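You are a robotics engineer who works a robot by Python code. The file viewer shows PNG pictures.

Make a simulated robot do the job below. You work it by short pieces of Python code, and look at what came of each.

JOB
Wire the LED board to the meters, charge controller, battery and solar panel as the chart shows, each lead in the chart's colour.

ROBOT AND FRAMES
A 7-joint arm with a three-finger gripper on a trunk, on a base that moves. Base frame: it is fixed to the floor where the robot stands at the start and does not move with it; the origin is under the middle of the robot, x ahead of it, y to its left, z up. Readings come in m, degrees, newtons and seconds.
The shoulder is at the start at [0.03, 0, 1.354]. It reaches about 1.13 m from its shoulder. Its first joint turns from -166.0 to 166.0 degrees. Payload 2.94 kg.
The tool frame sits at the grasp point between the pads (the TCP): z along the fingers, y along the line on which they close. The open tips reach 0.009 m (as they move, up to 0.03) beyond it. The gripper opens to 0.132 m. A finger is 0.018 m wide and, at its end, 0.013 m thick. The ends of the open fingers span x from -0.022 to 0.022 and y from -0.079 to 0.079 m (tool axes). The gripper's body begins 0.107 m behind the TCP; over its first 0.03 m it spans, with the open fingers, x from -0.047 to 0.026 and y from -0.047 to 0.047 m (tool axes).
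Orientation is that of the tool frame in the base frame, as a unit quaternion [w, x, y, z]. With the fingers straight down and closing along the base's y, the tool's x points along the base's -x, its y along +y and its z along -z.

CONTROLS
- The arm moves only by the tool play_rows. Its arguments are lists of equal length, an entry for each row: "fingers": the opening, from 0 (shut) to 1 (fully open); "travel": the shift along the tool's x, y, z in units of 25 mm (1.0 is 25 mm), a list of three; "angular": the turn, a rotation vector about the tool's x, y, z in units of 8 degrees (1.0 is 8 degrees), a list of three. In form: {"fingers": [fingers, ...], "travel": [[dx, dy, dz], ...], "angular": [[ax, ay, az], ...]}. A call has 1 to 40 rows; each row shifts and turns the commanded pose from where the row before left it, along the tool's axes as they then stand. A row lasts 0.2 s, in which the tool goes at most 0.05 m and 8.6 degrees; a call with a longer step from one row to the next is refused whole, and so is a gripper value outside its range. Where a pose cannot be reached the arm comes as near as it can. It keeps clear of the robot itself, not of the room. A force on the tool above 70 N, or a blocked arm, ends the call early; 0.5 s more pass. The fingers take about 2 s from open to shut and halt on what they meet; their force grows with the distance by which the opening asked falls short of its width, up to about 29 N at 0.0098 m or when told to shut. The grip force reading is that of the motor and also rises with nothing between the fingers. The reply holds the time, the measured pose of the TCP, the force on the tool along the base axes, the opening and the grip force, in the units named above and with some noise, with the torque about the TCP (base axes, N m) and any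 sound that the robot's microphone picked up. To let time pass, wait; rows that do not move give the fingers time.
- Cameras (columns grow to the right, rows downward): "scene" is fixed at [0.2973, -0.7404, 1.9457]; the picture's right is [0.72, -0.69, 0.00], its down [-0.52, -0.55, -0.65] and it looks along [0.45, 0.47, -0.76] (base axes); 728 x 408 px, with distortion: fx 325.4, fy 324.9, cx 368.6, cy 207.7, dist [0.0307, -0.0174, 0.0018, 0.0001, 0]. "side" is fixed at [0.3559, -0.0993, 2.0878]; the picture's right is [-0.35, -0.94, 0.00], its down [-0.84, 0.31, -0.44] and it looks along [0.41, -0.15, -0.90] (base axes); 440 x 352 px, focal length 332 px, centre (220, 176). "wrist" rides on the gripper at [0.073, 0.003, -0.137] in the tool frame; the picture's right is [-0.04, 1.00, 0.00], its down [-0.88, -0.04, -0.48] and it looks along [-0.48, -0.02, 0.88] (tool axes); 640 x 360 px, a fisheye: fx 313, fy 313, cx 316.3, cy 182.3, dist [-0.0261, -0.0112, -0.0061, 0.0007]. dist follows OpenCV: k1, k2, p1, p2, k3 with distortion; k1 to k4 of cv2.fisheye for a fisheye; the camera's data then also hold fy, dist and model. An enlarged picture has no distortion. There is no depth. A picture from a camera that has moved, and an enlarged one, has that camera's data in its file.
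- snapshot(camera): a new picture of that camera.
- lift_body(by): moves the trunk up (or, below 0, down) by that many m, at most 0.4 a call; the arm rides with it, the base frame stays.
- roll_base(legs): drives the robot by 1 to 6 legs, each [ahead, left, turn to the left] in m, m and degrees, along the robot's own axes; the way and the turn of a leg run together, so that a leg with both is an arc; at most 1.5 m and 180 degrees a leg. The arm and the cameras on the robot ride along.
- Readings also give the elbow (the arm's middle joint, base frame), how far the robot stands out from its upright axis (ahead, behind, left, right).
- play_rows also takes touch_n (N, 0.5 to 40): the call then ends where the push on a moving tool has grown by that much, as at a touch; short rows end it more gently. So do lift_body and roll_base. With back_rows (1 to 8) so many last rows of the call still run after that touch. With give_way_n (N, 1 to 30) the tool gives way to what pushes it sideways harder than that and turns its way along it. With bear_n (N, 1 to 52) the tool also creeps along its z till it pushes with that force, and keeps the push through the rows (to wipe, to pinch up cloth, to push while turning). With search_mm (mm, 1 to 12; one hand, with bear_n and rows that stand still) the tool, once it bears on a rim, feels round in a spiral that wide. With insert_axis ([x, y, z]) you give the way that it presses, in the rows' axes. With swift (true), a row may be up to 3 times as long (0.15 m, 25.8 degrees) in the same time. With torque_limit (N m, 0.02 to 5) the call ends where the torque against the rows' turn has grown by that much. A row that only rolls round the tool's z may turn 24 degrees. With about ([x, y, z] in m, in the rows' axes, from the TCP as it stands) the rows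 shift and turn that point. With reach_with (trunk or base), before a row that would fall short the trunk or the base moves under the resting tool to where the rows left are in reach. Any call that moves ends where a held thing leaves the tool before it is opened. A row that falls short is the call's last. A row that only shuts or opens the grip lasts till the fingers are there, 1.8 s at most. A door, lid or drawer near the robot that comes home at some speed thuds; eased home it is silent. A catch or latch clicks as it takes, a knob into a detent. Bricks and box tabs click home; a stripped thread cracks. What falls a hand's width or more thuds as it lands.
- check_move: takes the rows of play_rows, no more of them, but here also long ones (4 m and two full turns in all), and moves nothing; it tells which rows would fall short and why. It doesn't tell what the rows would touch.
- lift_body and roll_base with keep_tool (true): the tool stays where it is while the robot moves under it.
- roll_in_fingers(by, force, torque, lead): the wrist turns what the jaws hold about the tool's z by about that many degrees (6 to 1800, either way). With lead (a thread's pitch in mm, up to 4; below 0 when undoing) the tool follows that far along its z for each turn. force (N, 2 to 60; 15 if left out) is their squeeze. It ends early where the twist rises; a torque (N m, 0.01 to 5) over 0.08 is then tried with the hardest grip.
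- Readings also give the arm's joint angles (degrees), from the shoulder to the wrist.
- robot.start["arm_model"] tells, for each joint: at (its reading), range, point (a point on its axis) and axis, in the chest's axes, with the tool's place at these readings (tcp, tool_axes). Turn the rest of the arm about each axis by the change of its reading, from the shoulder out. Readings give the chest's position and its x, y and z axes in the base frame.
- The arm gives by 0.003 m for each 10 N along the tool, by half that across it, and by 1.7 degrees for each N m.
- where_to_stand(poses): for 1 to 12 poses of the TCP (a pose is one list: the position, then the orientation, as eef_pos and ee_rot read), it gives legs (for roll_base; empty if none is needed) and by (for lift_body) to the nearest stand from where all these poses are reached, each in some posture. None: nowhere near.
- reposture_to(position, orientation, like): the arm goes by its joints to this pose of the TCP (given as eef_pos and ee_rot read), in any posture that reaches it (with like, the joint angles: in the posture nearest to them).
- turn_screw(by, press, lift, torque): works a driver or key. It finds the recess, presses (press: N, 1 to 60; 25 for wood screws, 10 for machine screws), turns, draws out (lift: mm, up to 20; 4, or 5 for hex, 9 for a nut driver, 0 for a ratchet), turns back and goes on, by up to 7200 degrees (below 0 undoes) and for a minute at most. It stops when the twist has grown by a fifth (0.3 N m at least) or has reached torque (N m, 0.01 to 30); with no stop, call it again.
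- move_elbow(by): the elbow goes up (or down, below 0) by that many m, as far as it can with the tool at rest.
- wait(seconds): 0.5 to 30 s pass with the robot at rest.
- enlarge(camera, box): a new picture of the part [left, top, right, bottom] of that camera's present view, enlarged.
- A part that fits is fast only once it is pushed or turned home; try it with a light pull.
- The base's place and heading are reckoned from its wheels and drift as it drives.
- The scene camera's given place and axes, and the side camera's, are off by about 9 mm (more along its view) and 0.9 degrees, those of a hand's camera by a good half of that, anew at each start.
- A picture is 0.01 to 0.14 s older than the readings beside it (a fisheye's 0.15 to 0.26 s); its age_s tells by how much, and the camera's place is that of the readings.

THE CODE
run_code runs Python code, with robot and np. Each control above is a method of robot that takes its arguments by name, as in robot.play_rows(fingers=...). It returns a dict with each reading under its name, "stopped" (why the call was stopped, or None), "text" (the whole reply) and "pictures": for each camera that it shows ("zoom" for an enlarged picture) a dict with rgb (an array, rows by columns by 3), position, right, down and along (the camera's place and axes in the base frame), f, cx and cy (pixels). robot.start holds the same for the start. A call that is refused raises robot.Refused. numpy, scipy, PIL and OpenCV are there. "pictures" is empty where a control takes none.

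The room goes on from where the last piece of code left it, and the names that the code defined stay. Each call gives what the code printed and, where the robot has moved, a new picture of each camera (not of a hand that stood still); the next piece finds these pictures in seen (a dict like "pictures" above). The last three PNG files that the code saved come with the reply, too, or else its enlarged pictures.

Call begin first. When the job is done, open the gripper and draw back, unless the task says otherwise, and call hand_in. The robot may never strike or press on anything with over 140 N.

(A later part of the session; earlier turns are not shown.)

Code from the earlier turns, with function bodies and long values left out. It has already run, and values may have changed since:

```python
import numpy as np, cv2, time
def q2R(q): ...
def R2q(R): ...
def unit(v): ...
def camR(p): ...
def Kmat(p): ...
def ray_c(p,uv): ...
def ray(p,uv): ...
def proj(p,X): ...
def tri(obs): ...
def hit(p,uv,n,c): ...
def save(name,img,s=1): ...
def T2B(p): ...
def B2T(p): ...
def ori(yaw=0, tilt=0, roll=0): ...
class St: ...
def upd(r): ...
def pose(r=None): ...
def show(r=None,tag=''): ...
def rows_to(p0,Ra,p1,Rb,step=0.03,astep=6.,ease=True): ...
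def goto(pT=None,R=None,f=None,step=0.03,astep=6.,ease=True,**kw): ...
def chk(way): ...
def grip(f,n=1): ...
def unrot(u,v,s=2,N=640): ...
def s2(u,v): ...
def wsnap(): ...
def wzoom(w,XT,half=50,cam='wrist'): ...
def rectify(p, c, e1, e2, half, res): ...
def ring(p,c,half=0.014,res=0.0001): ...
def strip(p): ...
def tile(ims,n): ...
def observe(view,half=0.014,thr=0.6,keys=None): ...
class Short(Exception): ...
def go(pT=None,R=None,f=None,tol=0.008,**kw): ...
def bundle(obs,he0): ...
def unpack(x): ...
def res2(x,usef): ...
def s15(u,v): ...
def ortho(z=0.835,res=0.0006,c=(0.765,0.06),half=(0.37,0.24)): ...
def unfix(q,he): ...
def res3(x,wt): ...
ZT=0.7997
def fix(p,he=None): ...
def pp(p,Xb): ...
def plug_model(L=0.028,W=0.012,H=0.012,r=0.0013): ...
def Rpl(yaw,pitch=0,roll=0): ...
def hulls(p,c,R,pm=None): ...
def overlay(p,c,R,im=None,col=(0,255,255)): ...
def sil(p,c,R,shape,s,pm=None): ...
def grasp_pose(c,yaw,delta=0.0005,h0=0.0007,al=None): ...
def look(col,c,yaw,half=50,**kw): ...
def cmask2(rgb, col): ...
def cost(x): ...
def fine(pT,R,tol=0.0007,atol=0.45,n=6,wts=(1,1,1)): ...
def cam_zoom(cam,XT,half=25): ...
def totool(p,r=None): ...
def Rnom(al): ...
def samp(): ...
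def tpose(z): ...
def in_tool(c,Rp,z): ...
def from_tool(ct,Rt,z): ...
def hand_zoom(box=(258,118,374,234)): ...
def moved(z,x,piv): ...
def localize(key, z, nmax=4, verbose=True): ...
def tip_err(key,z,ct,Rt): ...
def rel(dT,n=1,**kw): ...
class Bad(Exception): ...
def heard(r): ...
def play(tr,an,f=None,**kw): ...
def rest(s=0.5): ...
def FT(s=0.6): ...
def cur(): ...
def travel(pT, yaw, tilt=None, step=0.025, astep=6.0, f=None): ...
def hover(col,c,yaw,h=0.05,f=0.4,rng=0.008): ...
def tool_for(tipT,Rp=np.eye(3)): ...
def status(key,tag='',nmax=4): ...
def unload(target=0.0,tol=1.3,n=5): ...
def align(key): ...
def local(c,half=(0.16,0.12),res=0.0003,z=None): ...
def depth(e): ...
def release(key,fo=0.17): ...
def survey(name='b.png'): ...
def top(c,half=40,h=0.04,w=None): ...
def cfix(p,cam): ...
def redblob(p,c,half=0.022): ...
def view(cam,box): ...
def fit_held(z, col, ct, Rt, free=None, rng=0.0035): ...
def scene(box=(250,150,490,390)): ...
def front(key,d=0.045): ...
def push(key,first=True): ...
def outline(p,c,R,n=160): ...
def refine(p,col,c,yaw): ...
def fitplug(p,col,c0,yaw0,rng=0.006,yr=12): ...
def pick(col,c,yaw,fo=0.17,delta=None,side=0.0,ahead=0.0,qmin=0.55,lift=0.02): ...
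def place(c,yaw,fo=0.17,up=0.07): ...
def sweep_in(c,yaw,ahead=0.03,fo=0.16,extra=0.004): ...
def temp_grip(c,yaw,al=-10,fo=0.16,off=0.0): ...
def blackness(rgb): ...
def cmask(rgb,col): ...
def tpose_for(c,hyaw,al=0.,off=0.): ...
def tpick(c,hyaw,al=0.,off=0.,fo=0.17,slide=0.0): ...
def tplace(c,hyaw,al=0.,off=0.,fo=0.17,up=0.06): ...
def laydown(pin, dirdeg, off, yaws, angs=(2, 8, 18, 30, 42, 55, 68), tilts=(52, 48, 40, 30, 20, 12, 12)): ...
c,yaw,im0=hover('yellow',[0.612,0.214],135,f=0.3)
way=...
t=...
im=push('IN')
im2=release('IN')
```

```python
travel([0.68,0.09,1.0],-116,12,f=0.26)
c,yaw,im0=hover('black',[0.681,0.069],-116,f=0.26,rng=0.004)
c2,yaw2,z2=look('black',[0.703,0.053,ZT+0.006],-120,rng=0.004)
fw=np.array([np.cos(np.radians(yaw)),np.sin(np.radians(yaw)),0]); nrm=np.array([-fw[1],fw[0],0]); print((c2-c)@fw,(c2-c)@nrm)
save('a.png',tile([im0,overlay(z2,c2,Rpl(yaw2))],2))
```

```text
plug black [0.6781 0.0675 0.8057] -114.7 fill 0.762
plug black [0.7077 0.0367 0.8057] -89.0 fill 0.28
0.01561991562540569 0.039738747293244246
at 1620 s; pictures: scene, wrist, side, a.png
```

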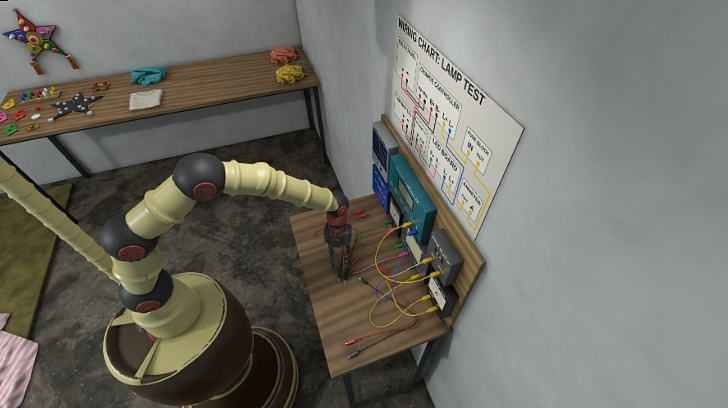

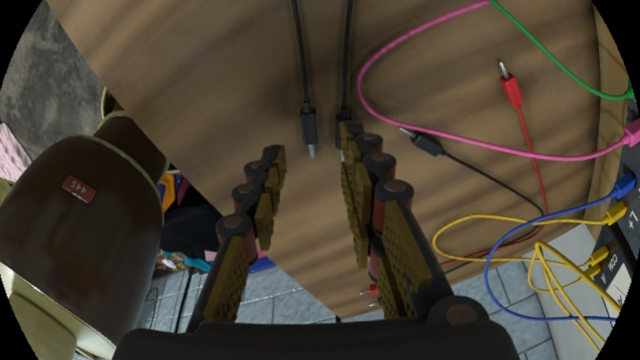

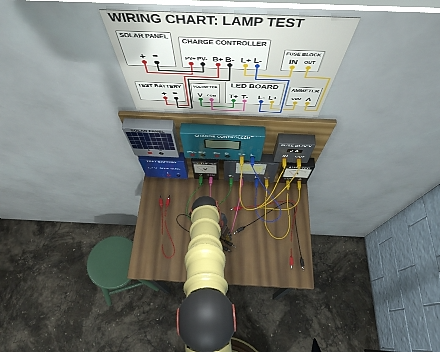

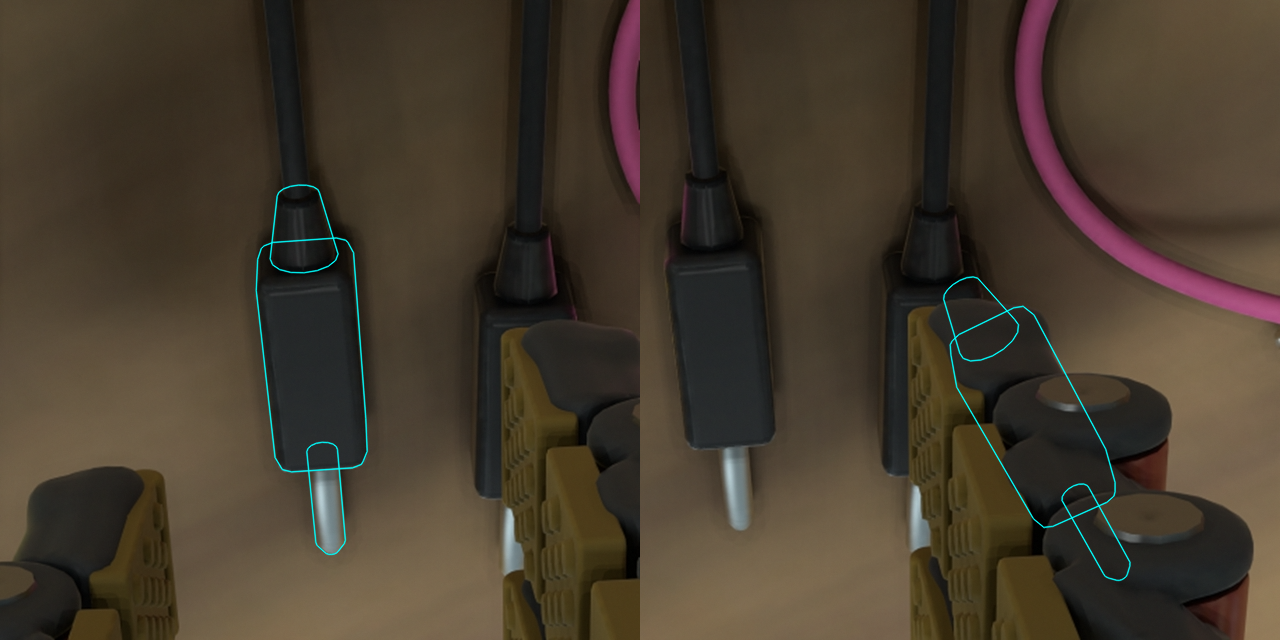

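```python
im=pick('black',c,yaw,fo=0.16,side=-0.0033); save('a.png',im)
```

```text
Traceback (most recent call last):
  File "code115", line 1, in <module>
    im=pick('black',c,yaw,fo=0.16,side=-0.0033); save('a.png',im)
Bad: pick look [ 0.0011 -0.0022 -0.0169] 0.53
at 1623 s; pictures: scene, wrist, side, a.png
```

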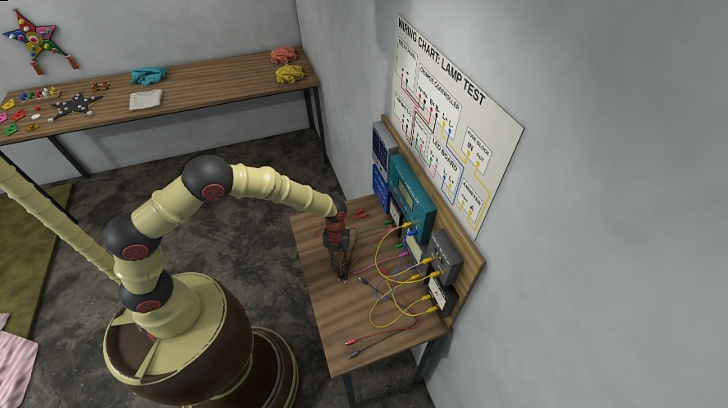

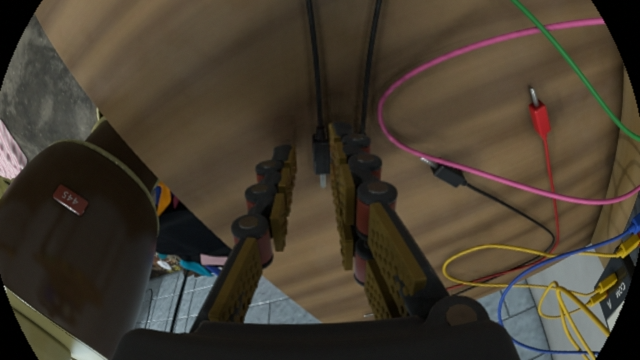

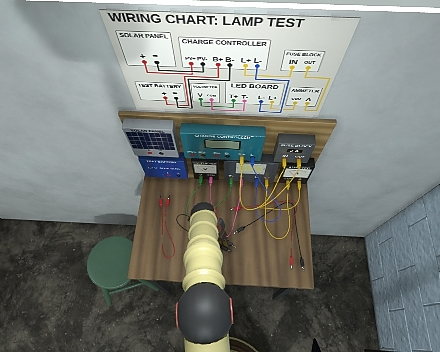

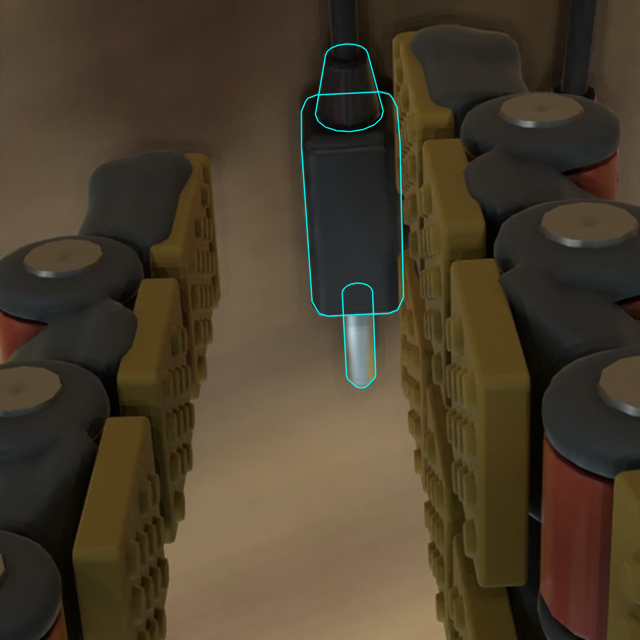

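```python
im=pick('black',c,yaw,fo=0.16,side=-0.003,qmin=0.33); save('a.png',im)
```

```text
at table: along 0.1 across 0.2 dz -0.6 eefz 0.8328 fit 0.60
gap 0.0119 grip 28.9 F [ 0.3  0.6 -0.5]
held [-0.0108 -0.0001  0.0307] [1.2 0. ] 4.15 gap 0.0119
at 1634 s; pictures: scene, wrist, side, a.png
```

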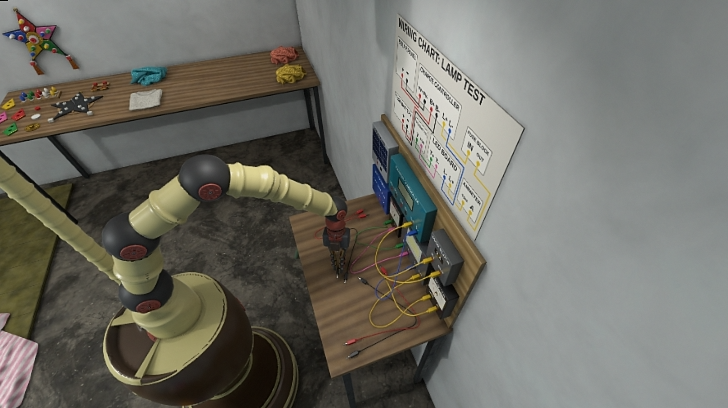

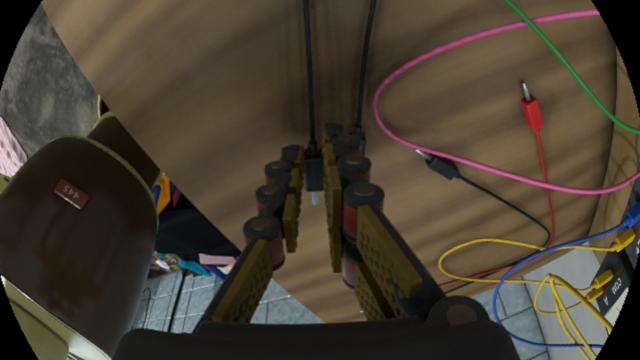

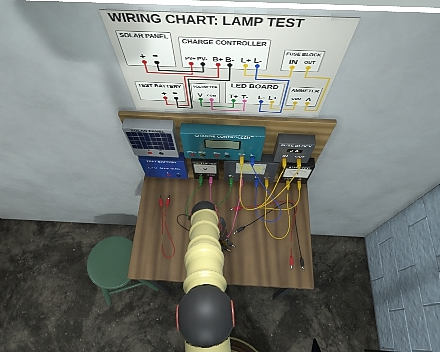

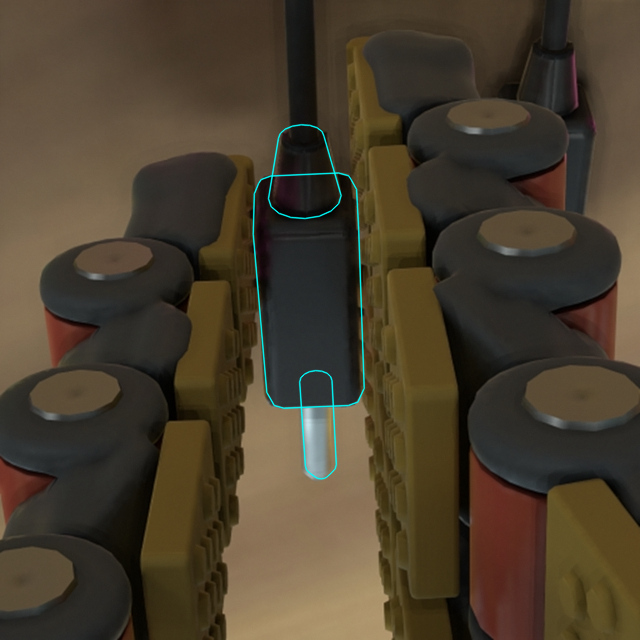

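```python
travel([0.68,0.10,0.95],-100,step=0.012)
travel([0.72,0.22,1.05],0,step=0.015)
travel([0.75,0.40,1.00],85,step=0.015)
a=scene((280,170,420,320))
r=rel([-0.01,0.15,0.0],16,touch_n=3); show(); b=scene((280,170,420,320))
if not r['stopped']:
    r=rel([-0.02,0.10,0.01],12,touch_n=3); show()
save('a.png',tile([a,b,scene((280,170,420,320)),scene((310,190,390,270))],2))
```

```text
t 1651.8 pT [0.7375 0.5484 0.9999] yaw/roll/tilt [84.9  0.1 12. ] FT [ 0.6 -0.2 -1.3] gap 0.0119 grip 29.4 stop None
 t 1657.1 pT [0.7162 0.6481 1.0104] yaw/roll/tilt [84.9  0.1 12. ] FT [-0.4 -0.4 -0.3] gap 0.0119 grip 28.7 stop None
at 1657 s; pictures: scene, wrist, side, a.png
```

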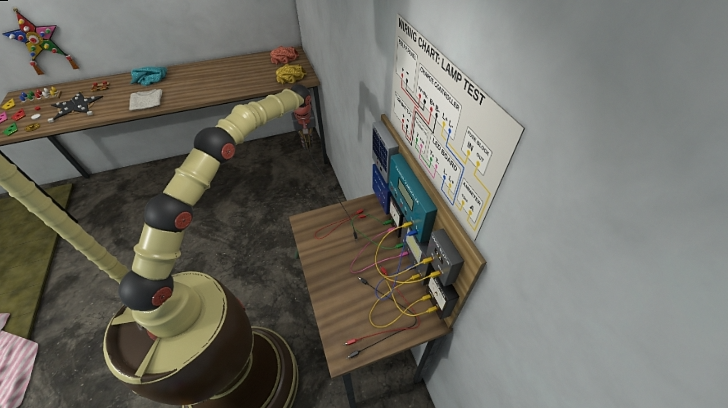

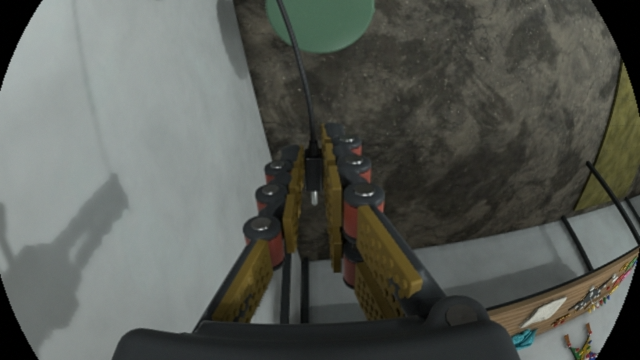

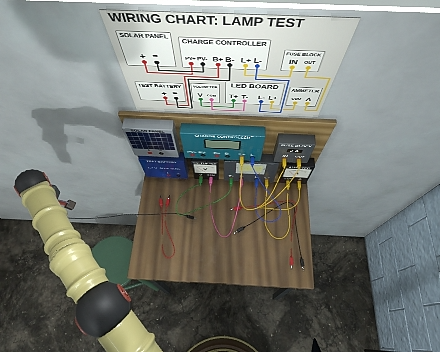

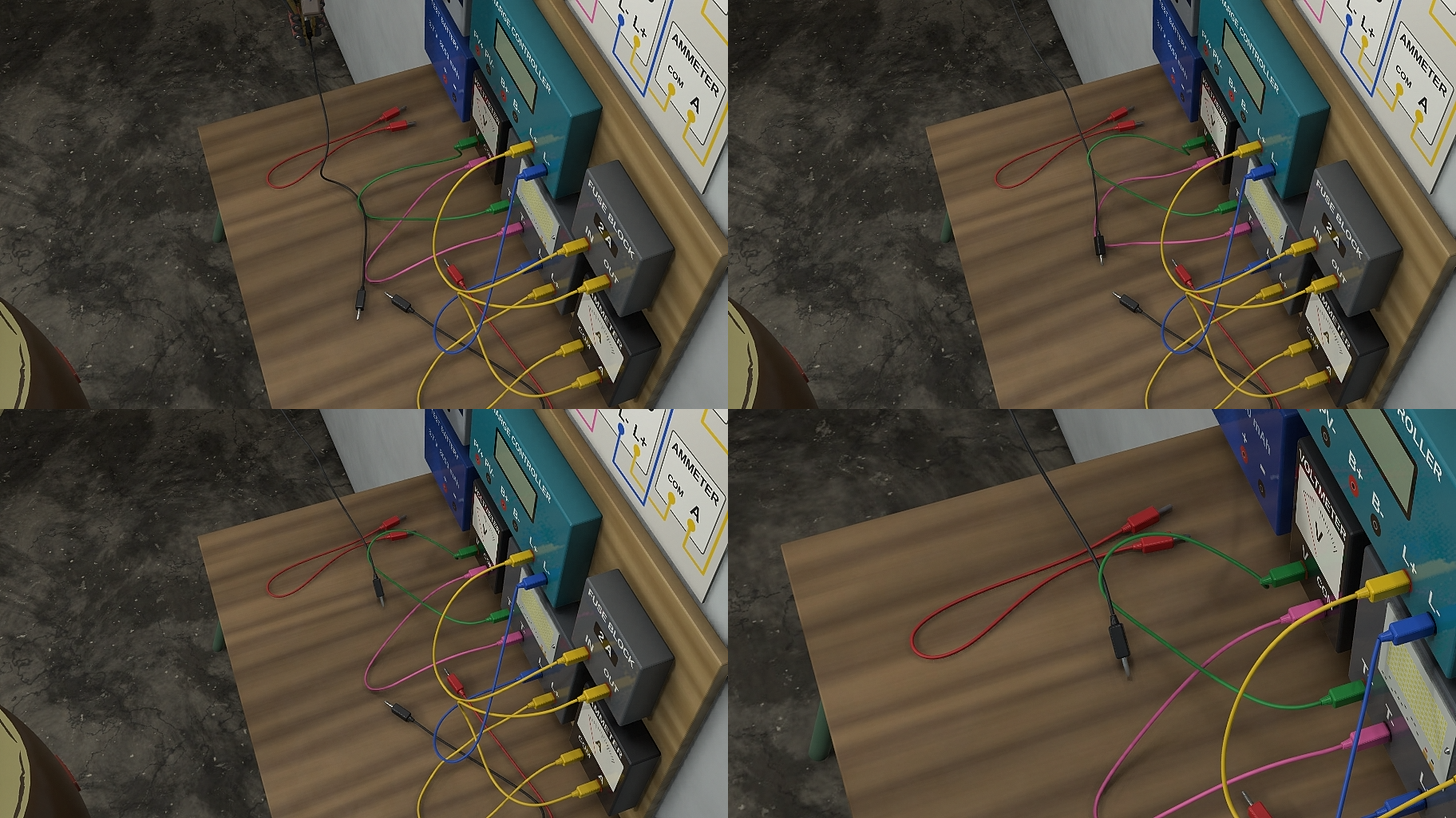

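```python
r=rel([-0.05,0.04,-0.02],14,touch_n=3); show(); a=scene((310,190,390,270))
if not r['stopped']:
    r=rel([-0.02,0.035,0.0],10,touch_n=3); show()
save('a.png',tile([a,scene((310,190,390,270))],2))
```

```text
t 1660.8 pT [0.6676 0.6886 0.9894] yaw/roll/tilt [84.9  0.1 12. ] FT [ 0.7 -0.1 -0.2] gap 0.0119 grip 28.9 stop None
 t 1664.3 pT [0.6472 0.7231 0.9892] yaw/roll/tilt [84.9  0.1 12. ] FT [-0.1 -0.  -0.5] gap 0.0119 grip 28.9 stop None
at 1664 s; pictures: scene, wrist, side, a.png
```

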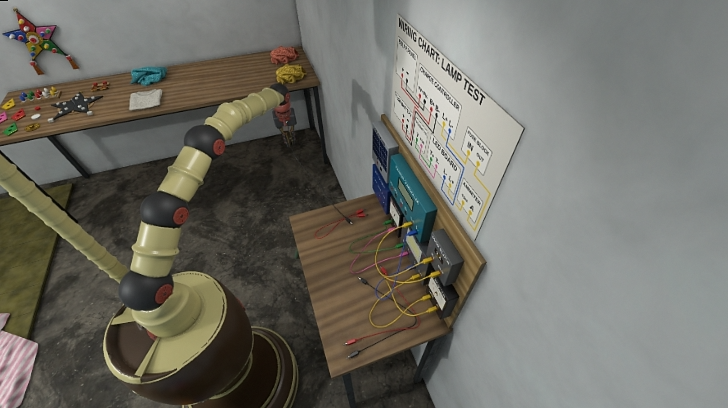

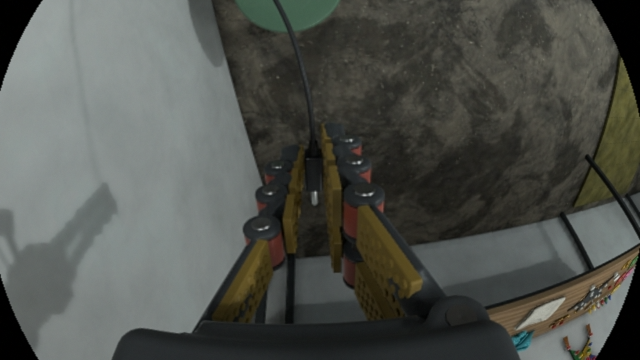

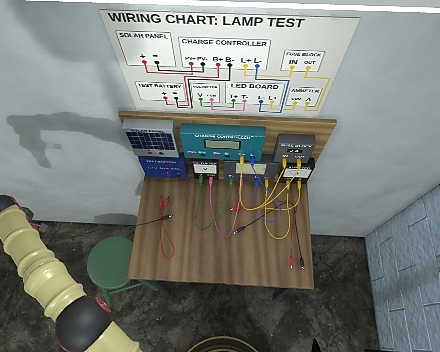

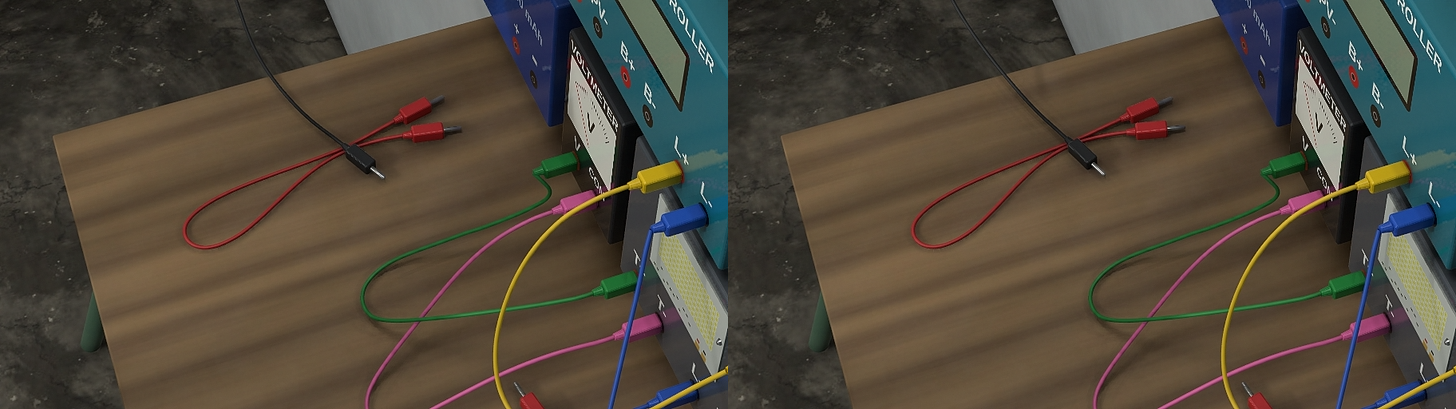

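```python
way=[([0.69,0.63,1.14],70,20),([0.73,0.49,1.245],35,35),([0.76,0.33,1.29],0,48),([0.76,0.30,1.37],-10,52),([0.615,0.21,1.36],-10,52)]
t=chk([(p,ori(y,t)) for p,y,t in way])['text']; print(t)
if 'every row' in t:
    for i,(p,y,t) in enumerate(way): travel(p,y,t,step=0.015 if i<3 else 0.007)
    rest(3); show()
    a=view('scene',(280,190,360,270)); b=view('side',(150,230,230,310))
    save('a.png',tile([a['rgb'],b['rgb']],2))
```

```text
every row is in reach
 t 1687.8 pT [0.6147 0.2101 1.3594] yaw/roll/tilt [-10.   -0.3  51.9] FT [-0.6 -0.1 -0.2] gap 0.0119 grip 29.1 stop None
at 1688 s; pictures: scene, wrist, side, a.png
```

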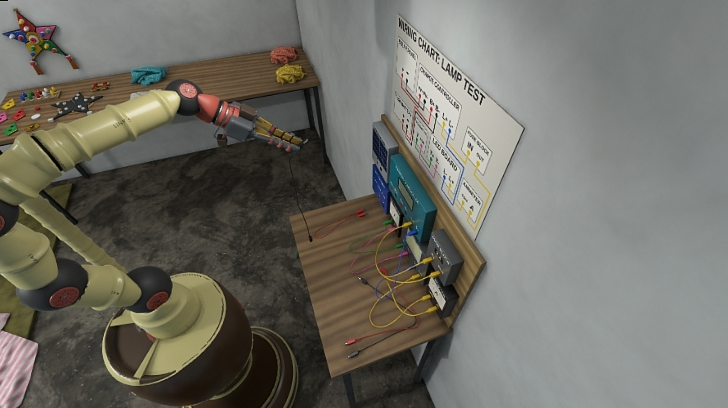

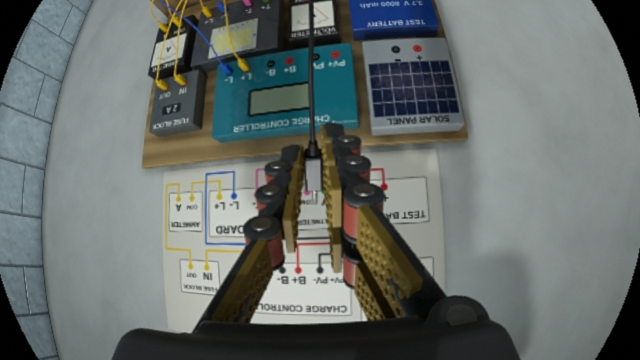

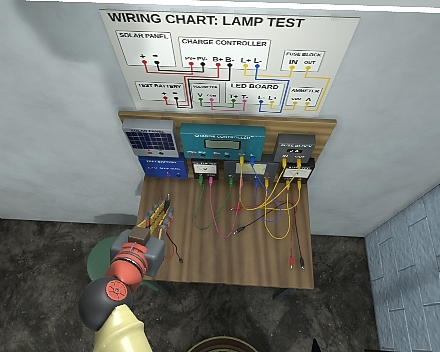

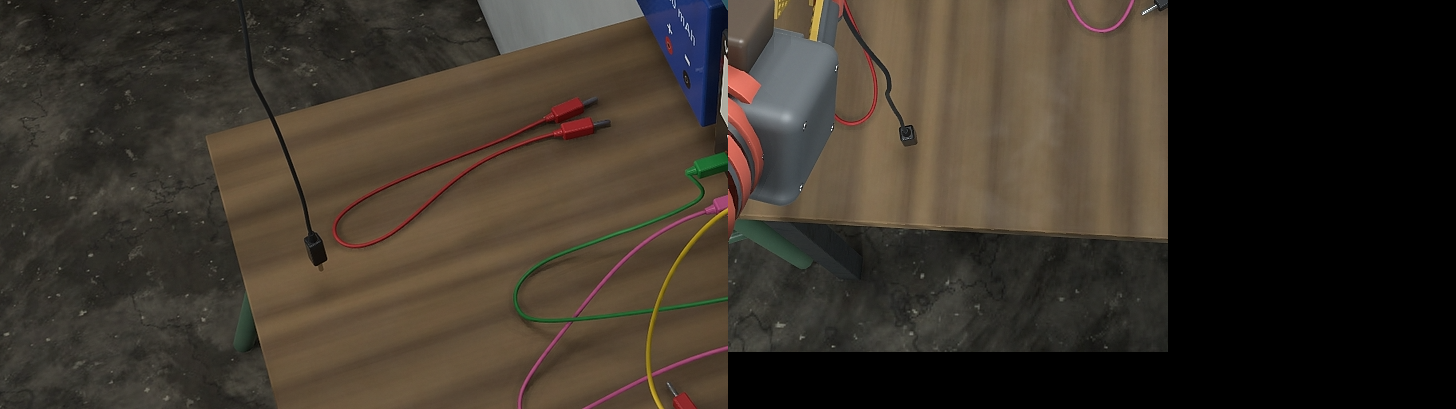

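```python
X,e=tri([(a,(315,248)),(b,(179,135))]); off=B2T(X)-cur()[0]; print(B2T(X),off,e)
laydown([0.605,0.24],-80,off,yaws=(-10,-10,-10,-10,-10),angs=(2,8,18,30,42))
travel([0.76,0.06,1.13],0,12,step=0.014)
travel(front('B-'),0,step=0.012)
save('b.png',scene(),1.3)
im=align('B-'); save('a.png',im)
```

```text
[0.6105 0.2243 0.8724] [-0.0042  0.0142 -0.487 ] [0.0005040375455201985, 0.0005040375455199602]
in hand [0.2 0. ] 0.97
far tip [-16.9  -0.6   0.9] ang [-0.4 -0.1 -0. ] F [ 1.2 -0.1  0. ] Tq [ 0.    0.02 -0.05] gap 0.0119
near tip [-4.6 -0.5 -0.8] ang [-0.4 -0.1 -0.1] F [-0.3 -0.3  0.9] Tq [-0.01 -0.01  0.01] gap 0.0119
near tip [-3.2  0.3 -0.2] ang [-0.3 -0.1  0. ] F [-0.6  0.1 -0.9] Tq [0.01 0.03 0.  ] gap 0.0119
near tip [-3.7  0.4  1.1] ang [-0.4 -0.1 -0. ] F [-0.2 -0.1  0.5] Tq [-0.04  0.02  0.02] gap 0.0119
near tip [-3.7  0.4  1. ] ang [-0.4 -0.1 -0.1] F [-0.2 -0.5  0.7] Tq [-0.01  0.01 -0.01] gap 0.0119
at 1721 s; pictures: scene, wrist, side, b.png, a.png
```

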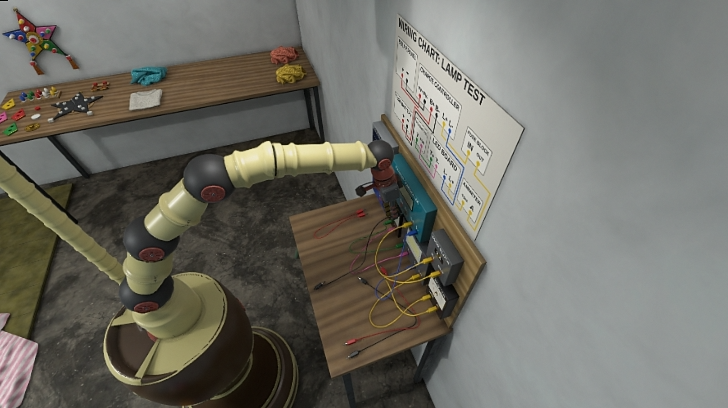

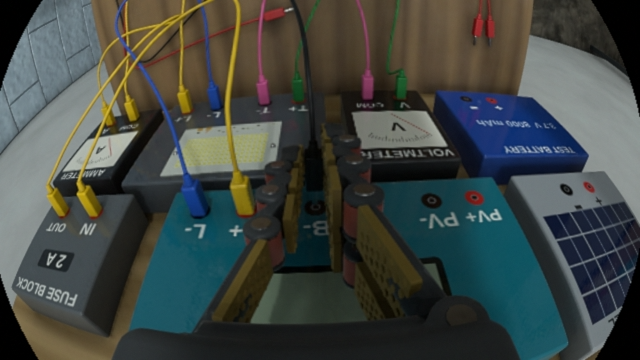

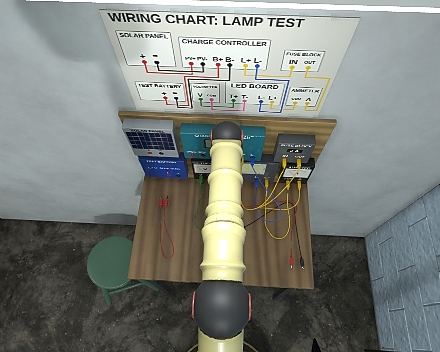

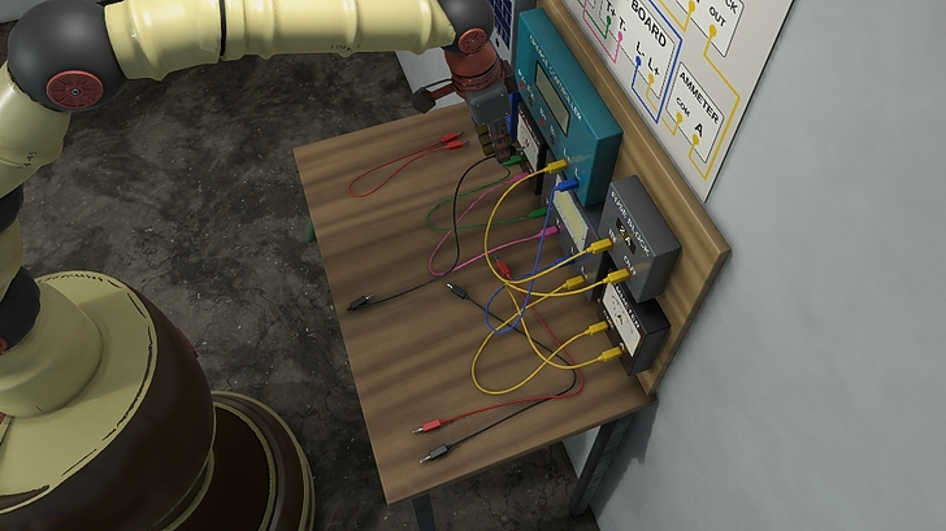

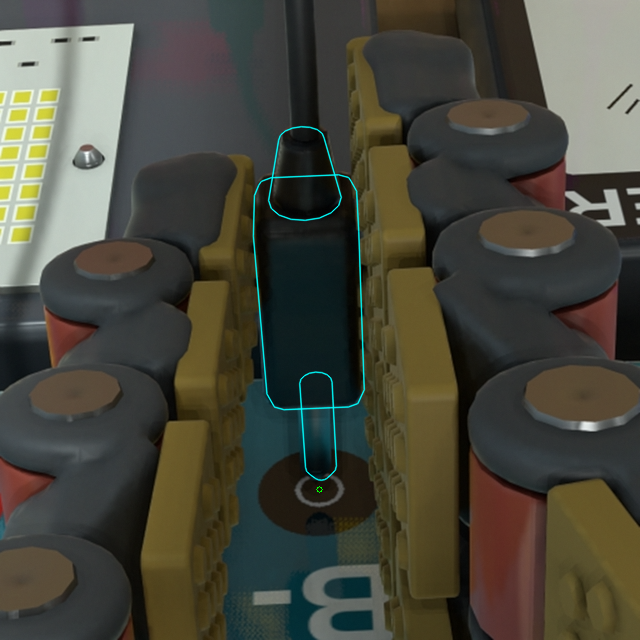

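```python
im=push('B-'); im2=release('B-'); save('a.png',tile([im,im2],2))
travel([0.80,0.09,1.18],0,12)
travel([0.63,0.12,1.12],0,0,f=1.0); rest()
save('b.png',local([0.62,0.07],0.09,0.00028))
```

```text
enter tip [3.  0.4 0.4] ang [-0.2 -0.3  0.1] F [-1.9  0.9 -1.6] Tq [0.05 0.16 0.04] gap 0.0119
   SOUND 1728.5 ['heard: snap']
seat tip [16.5  0.5 -0. ] ang [-0.4 -1.1  0.1] F [-17.3  -1.9   0.4] Tq [-0.06  0.4   0.01] gap 0.0119
depth 16.4
pull tip [16.2  0.4  0.4] ang [-0.4 -0.2  0.2] F [ 0.6 -0.5 -0.3] Tq [ 0.   -0.01  0.  ] gap 0.0119
at 1747 s; pictures: scene, wrist, side, a.png, b.png
```

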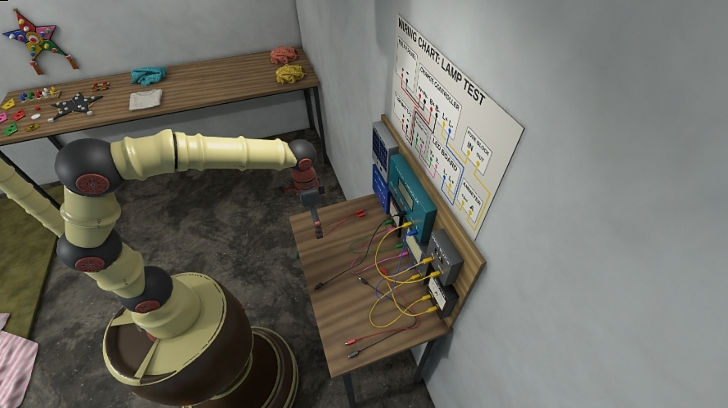

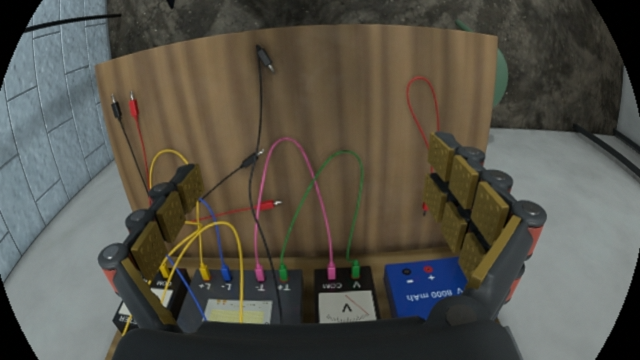

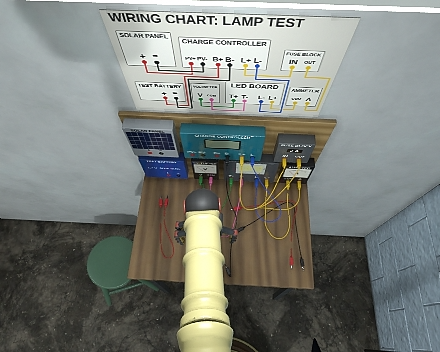

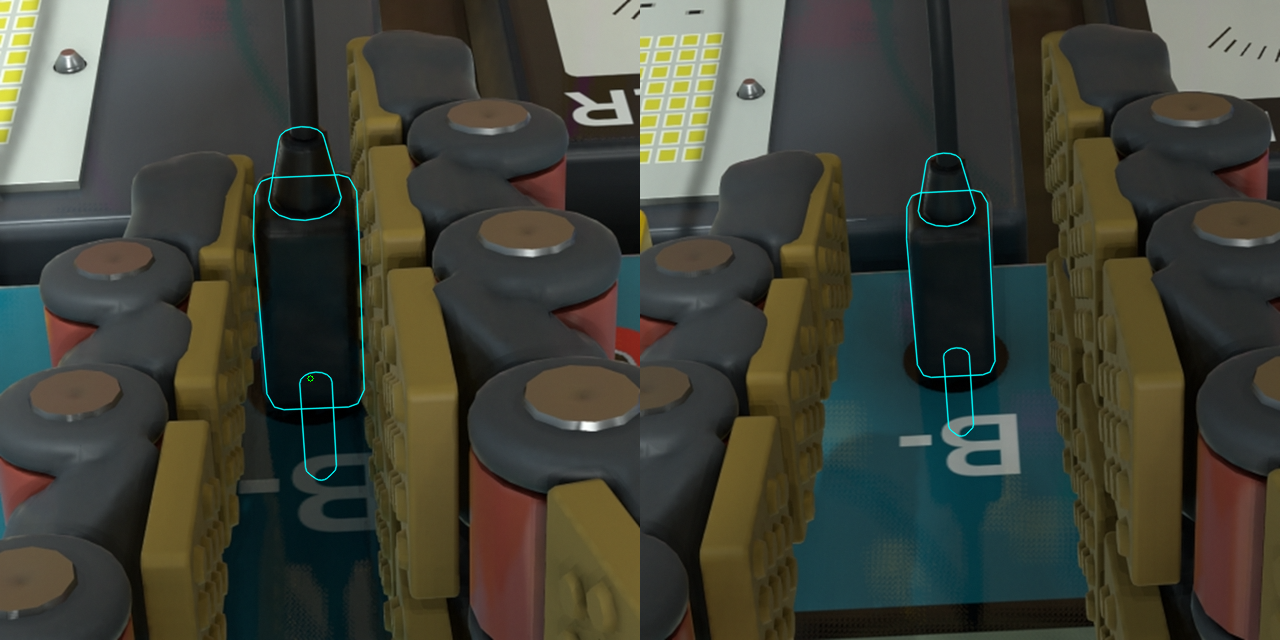

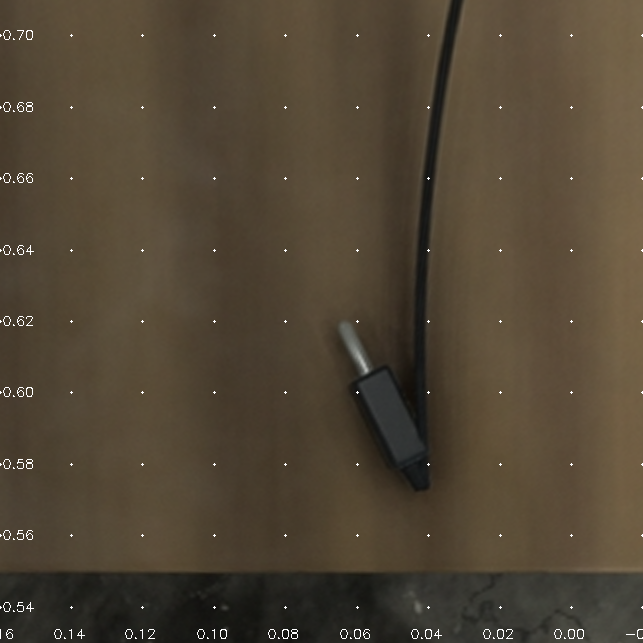

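```python
def pinch(xy,yaw,fo=0.14):
    p=np.array([xy[0],xy[1],ZT+0.0302]); travel(p+[0,0,0.05],yaw,0,f=fo); travel(p+[0,0,0.006],yaw,0,step=0.01)
    rel([0,0,-0.011],10,touch_n=2.5); dz=cur()[0][2]-p[2]; r=grip(0.0); print('dz %.1f gap %.4f'%(dz*1000,r['finger_gap'])); rel([0,0,0.004],2)
pinch([0.648,0.0405],-3)
travel([0.675,-0.015,ZT+0.035],-3,0,step=0.006); travel([0.705,-0.025,ZT+0.035],-3,0,step=0.006)
rel([0,0,-0.003]); grip(0.2); rel([0,0,0.02],3); rel([-0.03,0,0.08],4); 
travel([0.62,0.02,1.03],0,0,f=1.0); rest()
save('b.png',local([0.63,0.01],0.09,0.00028))
```

```text
dz -0.8 gap 0.0009
at 1767 s; pictures: scene, wrist, side, b.png
```

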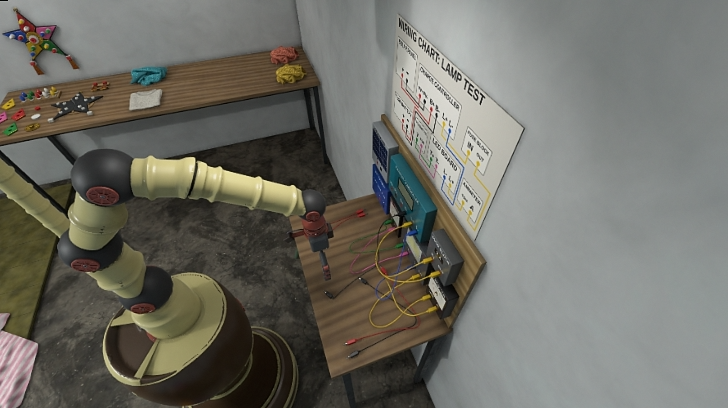

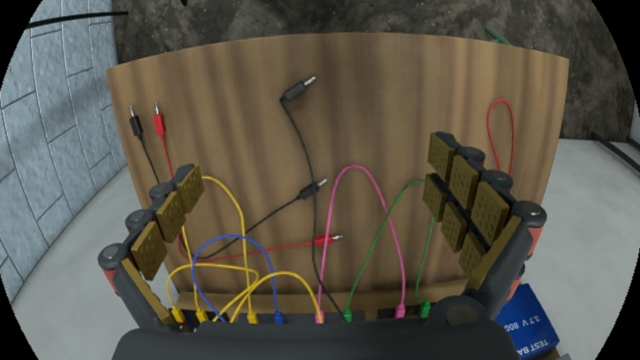

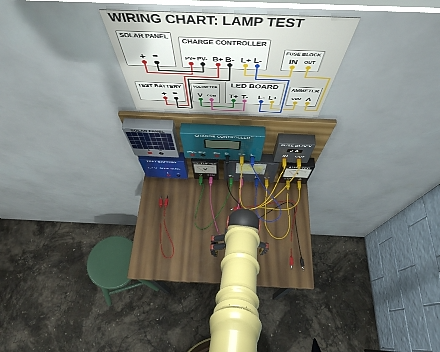

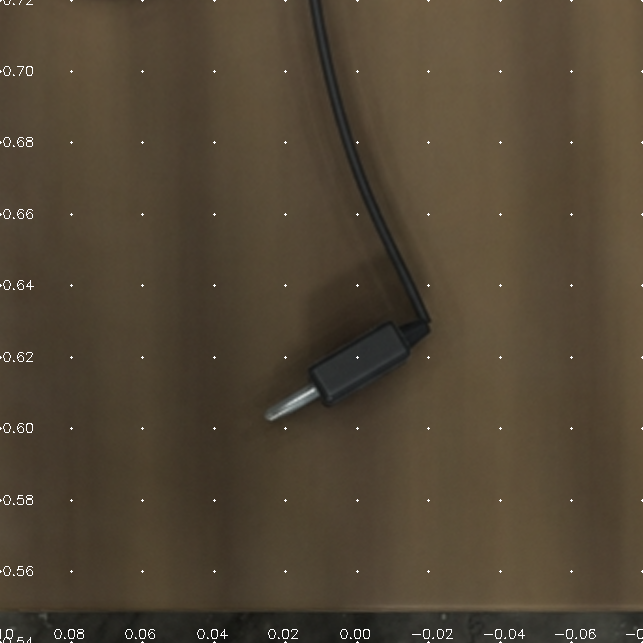

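```python
travel([0.62,0.0,0.98],120,12,f=0.3)
c,yaw,im0=hover('black',[0.618,-0.001],120,f=0.3,rng=0.004)
im=pick('black',c,yaw,qmin=0.33,delta=0.0018); save('a.png',tile([im0,im],2))
```

```text
plug black [0.6168 0.001  0.8057] 120.6 fill 0.819
at table: along 1.0 across -0.9 dz 0.4 eefz 0.8332 fit 0.67
gap 0.0118 grip 29.0 F [-0.2  0.4 -0.5]
held [-0.0096 -0.0001  0.0303] [-0.6  0. ] 2.24 gap 0.0118
at 1785 s; pictures: scene, wrist, side, a.png
```

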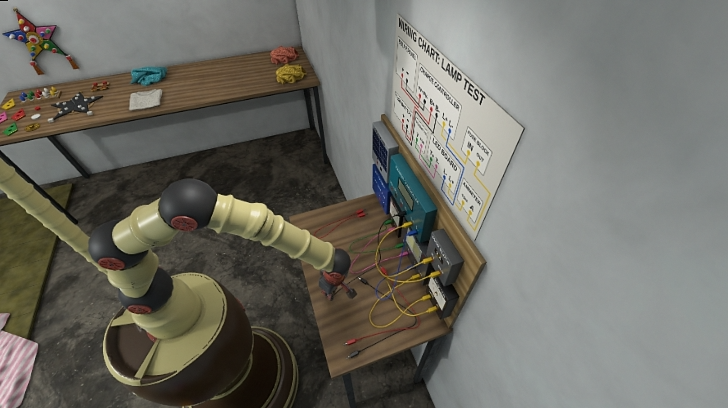

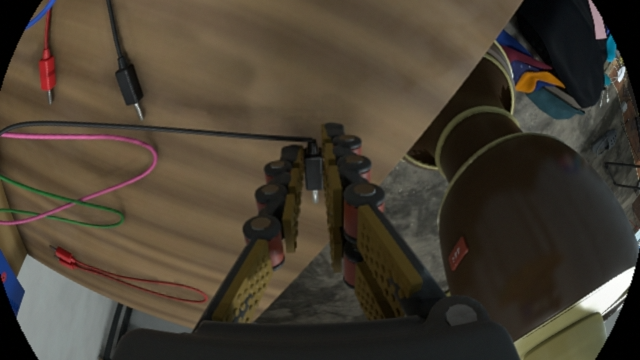

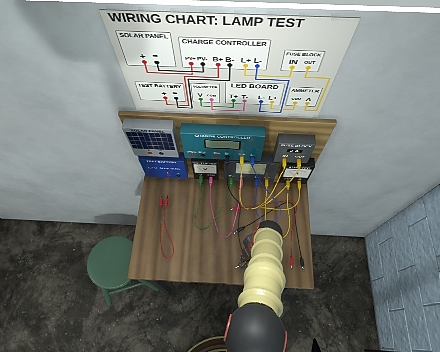

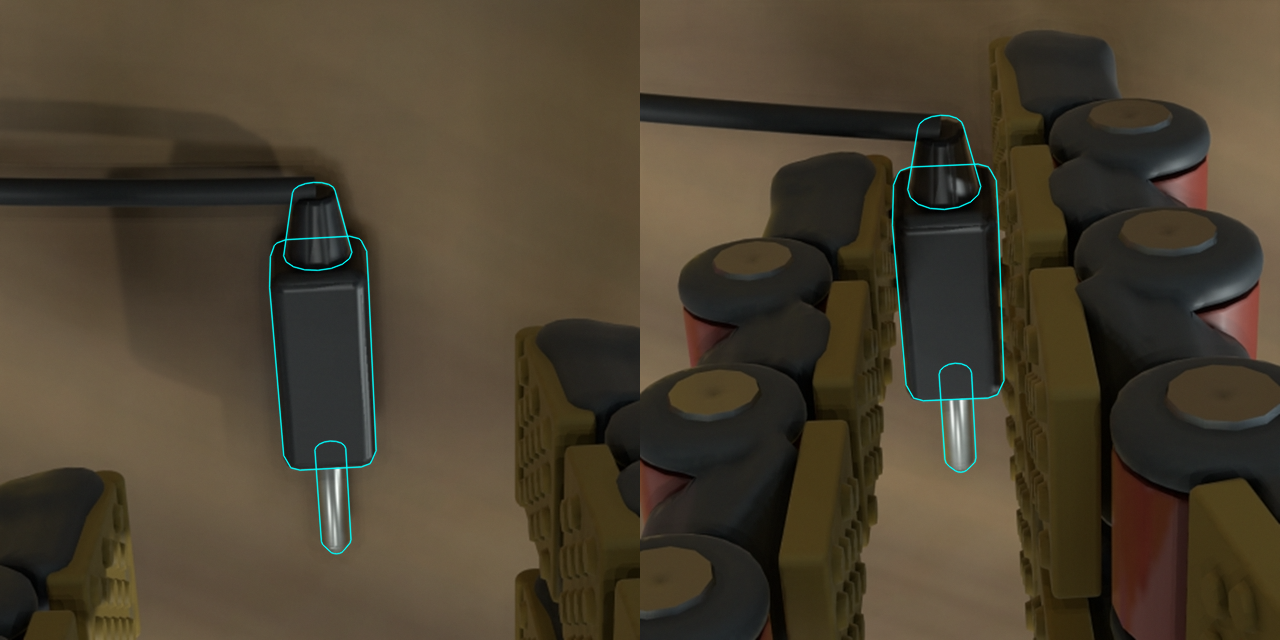

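```python
travel([0.62,0.10,0.97],120,step=0.014)
travel([0.67,0.30,0.99],90,step=0.014)
travel([0.78,0.31,0.98],25,step=0.012)
travel(front('bat-')+[-0.01,0,0.0],0,step=0.01)
save('b.png',scene(),1.3)
im=align('bat-'); save('a.png',im)
```

```text
in hand [-0.  0.] 5.93
far tip [-15.4   1.9   0.4] ang [0.3 0.  0.2] F [-0.2 -0.4 -0.2] Tq [-0.01 -0.01 -0.01] gap 0.0118
near tip [-5.4 -0.3  0.6] ang [ 0.3 -0.   0.1] F [-0.3  0.3  0.1] Tq [0.03 0.01 0.  ] gap 0.0118
at 1803 s; pictures: scene, wrist, side, b.png, a.png
```

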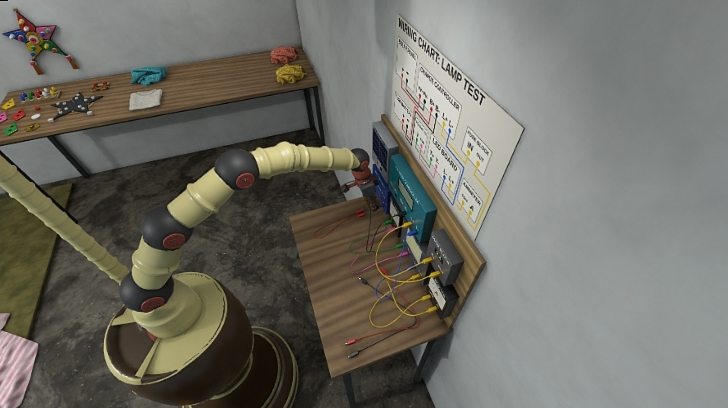

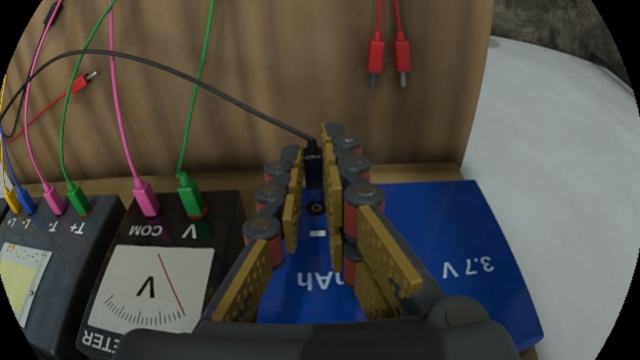

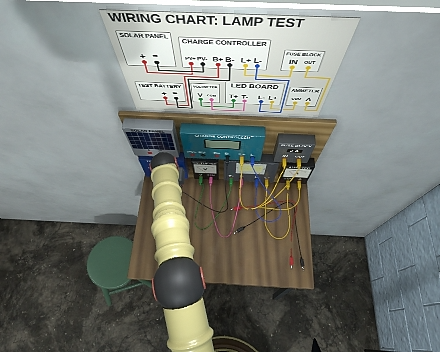

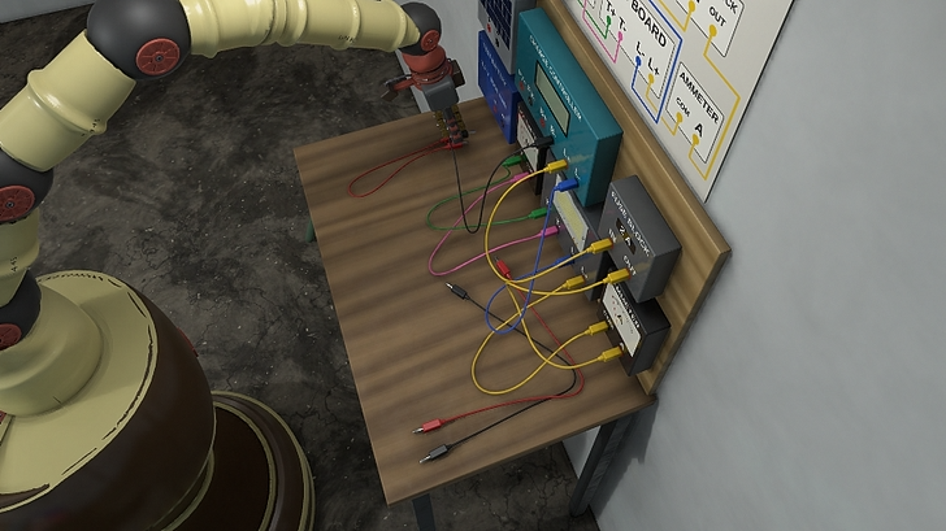

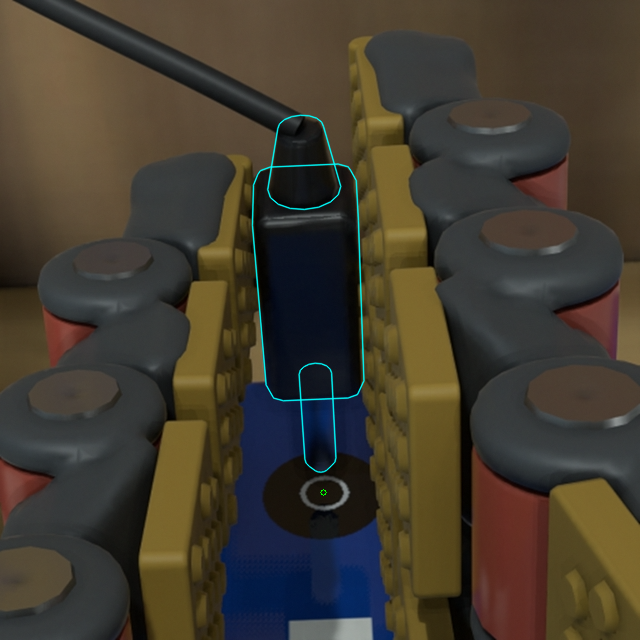

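```python
im=push('bat-'); im2=release('bat-'); save('a.png',tile([im,im2],2))
travel([0.82,0.33,0.97],5,12,f=0.8); rest()
save('b.png',local([0.84,0.32],0.07,0.0002))
```

```text
enter tip [4.  0.1 1. ] ang [0.5 0.1 0.1] F [-2.3  1.   2.5] Tq [ 0.01 -0.06  0.04] gap 0.0118
   SOUND 1810.8 ['heard: snap']
seat tip [15.8  1.8  0.4] ang [ 0.3 -1.  -0.1] F [-19.2   0.1   3.9] Tq [-0.05  0.33 -0.08] gap 0.0118
depth 16.1
pull tip [15.4  1.1  0.5] ang [0.2 0.  0.2] F [ 2.7 -1.  -2.3] Tq [ 0.03  0.08 -0.01] gap 0.0118
at 1827 s; pictures: scene, wrist, side, a.png, b.png
```

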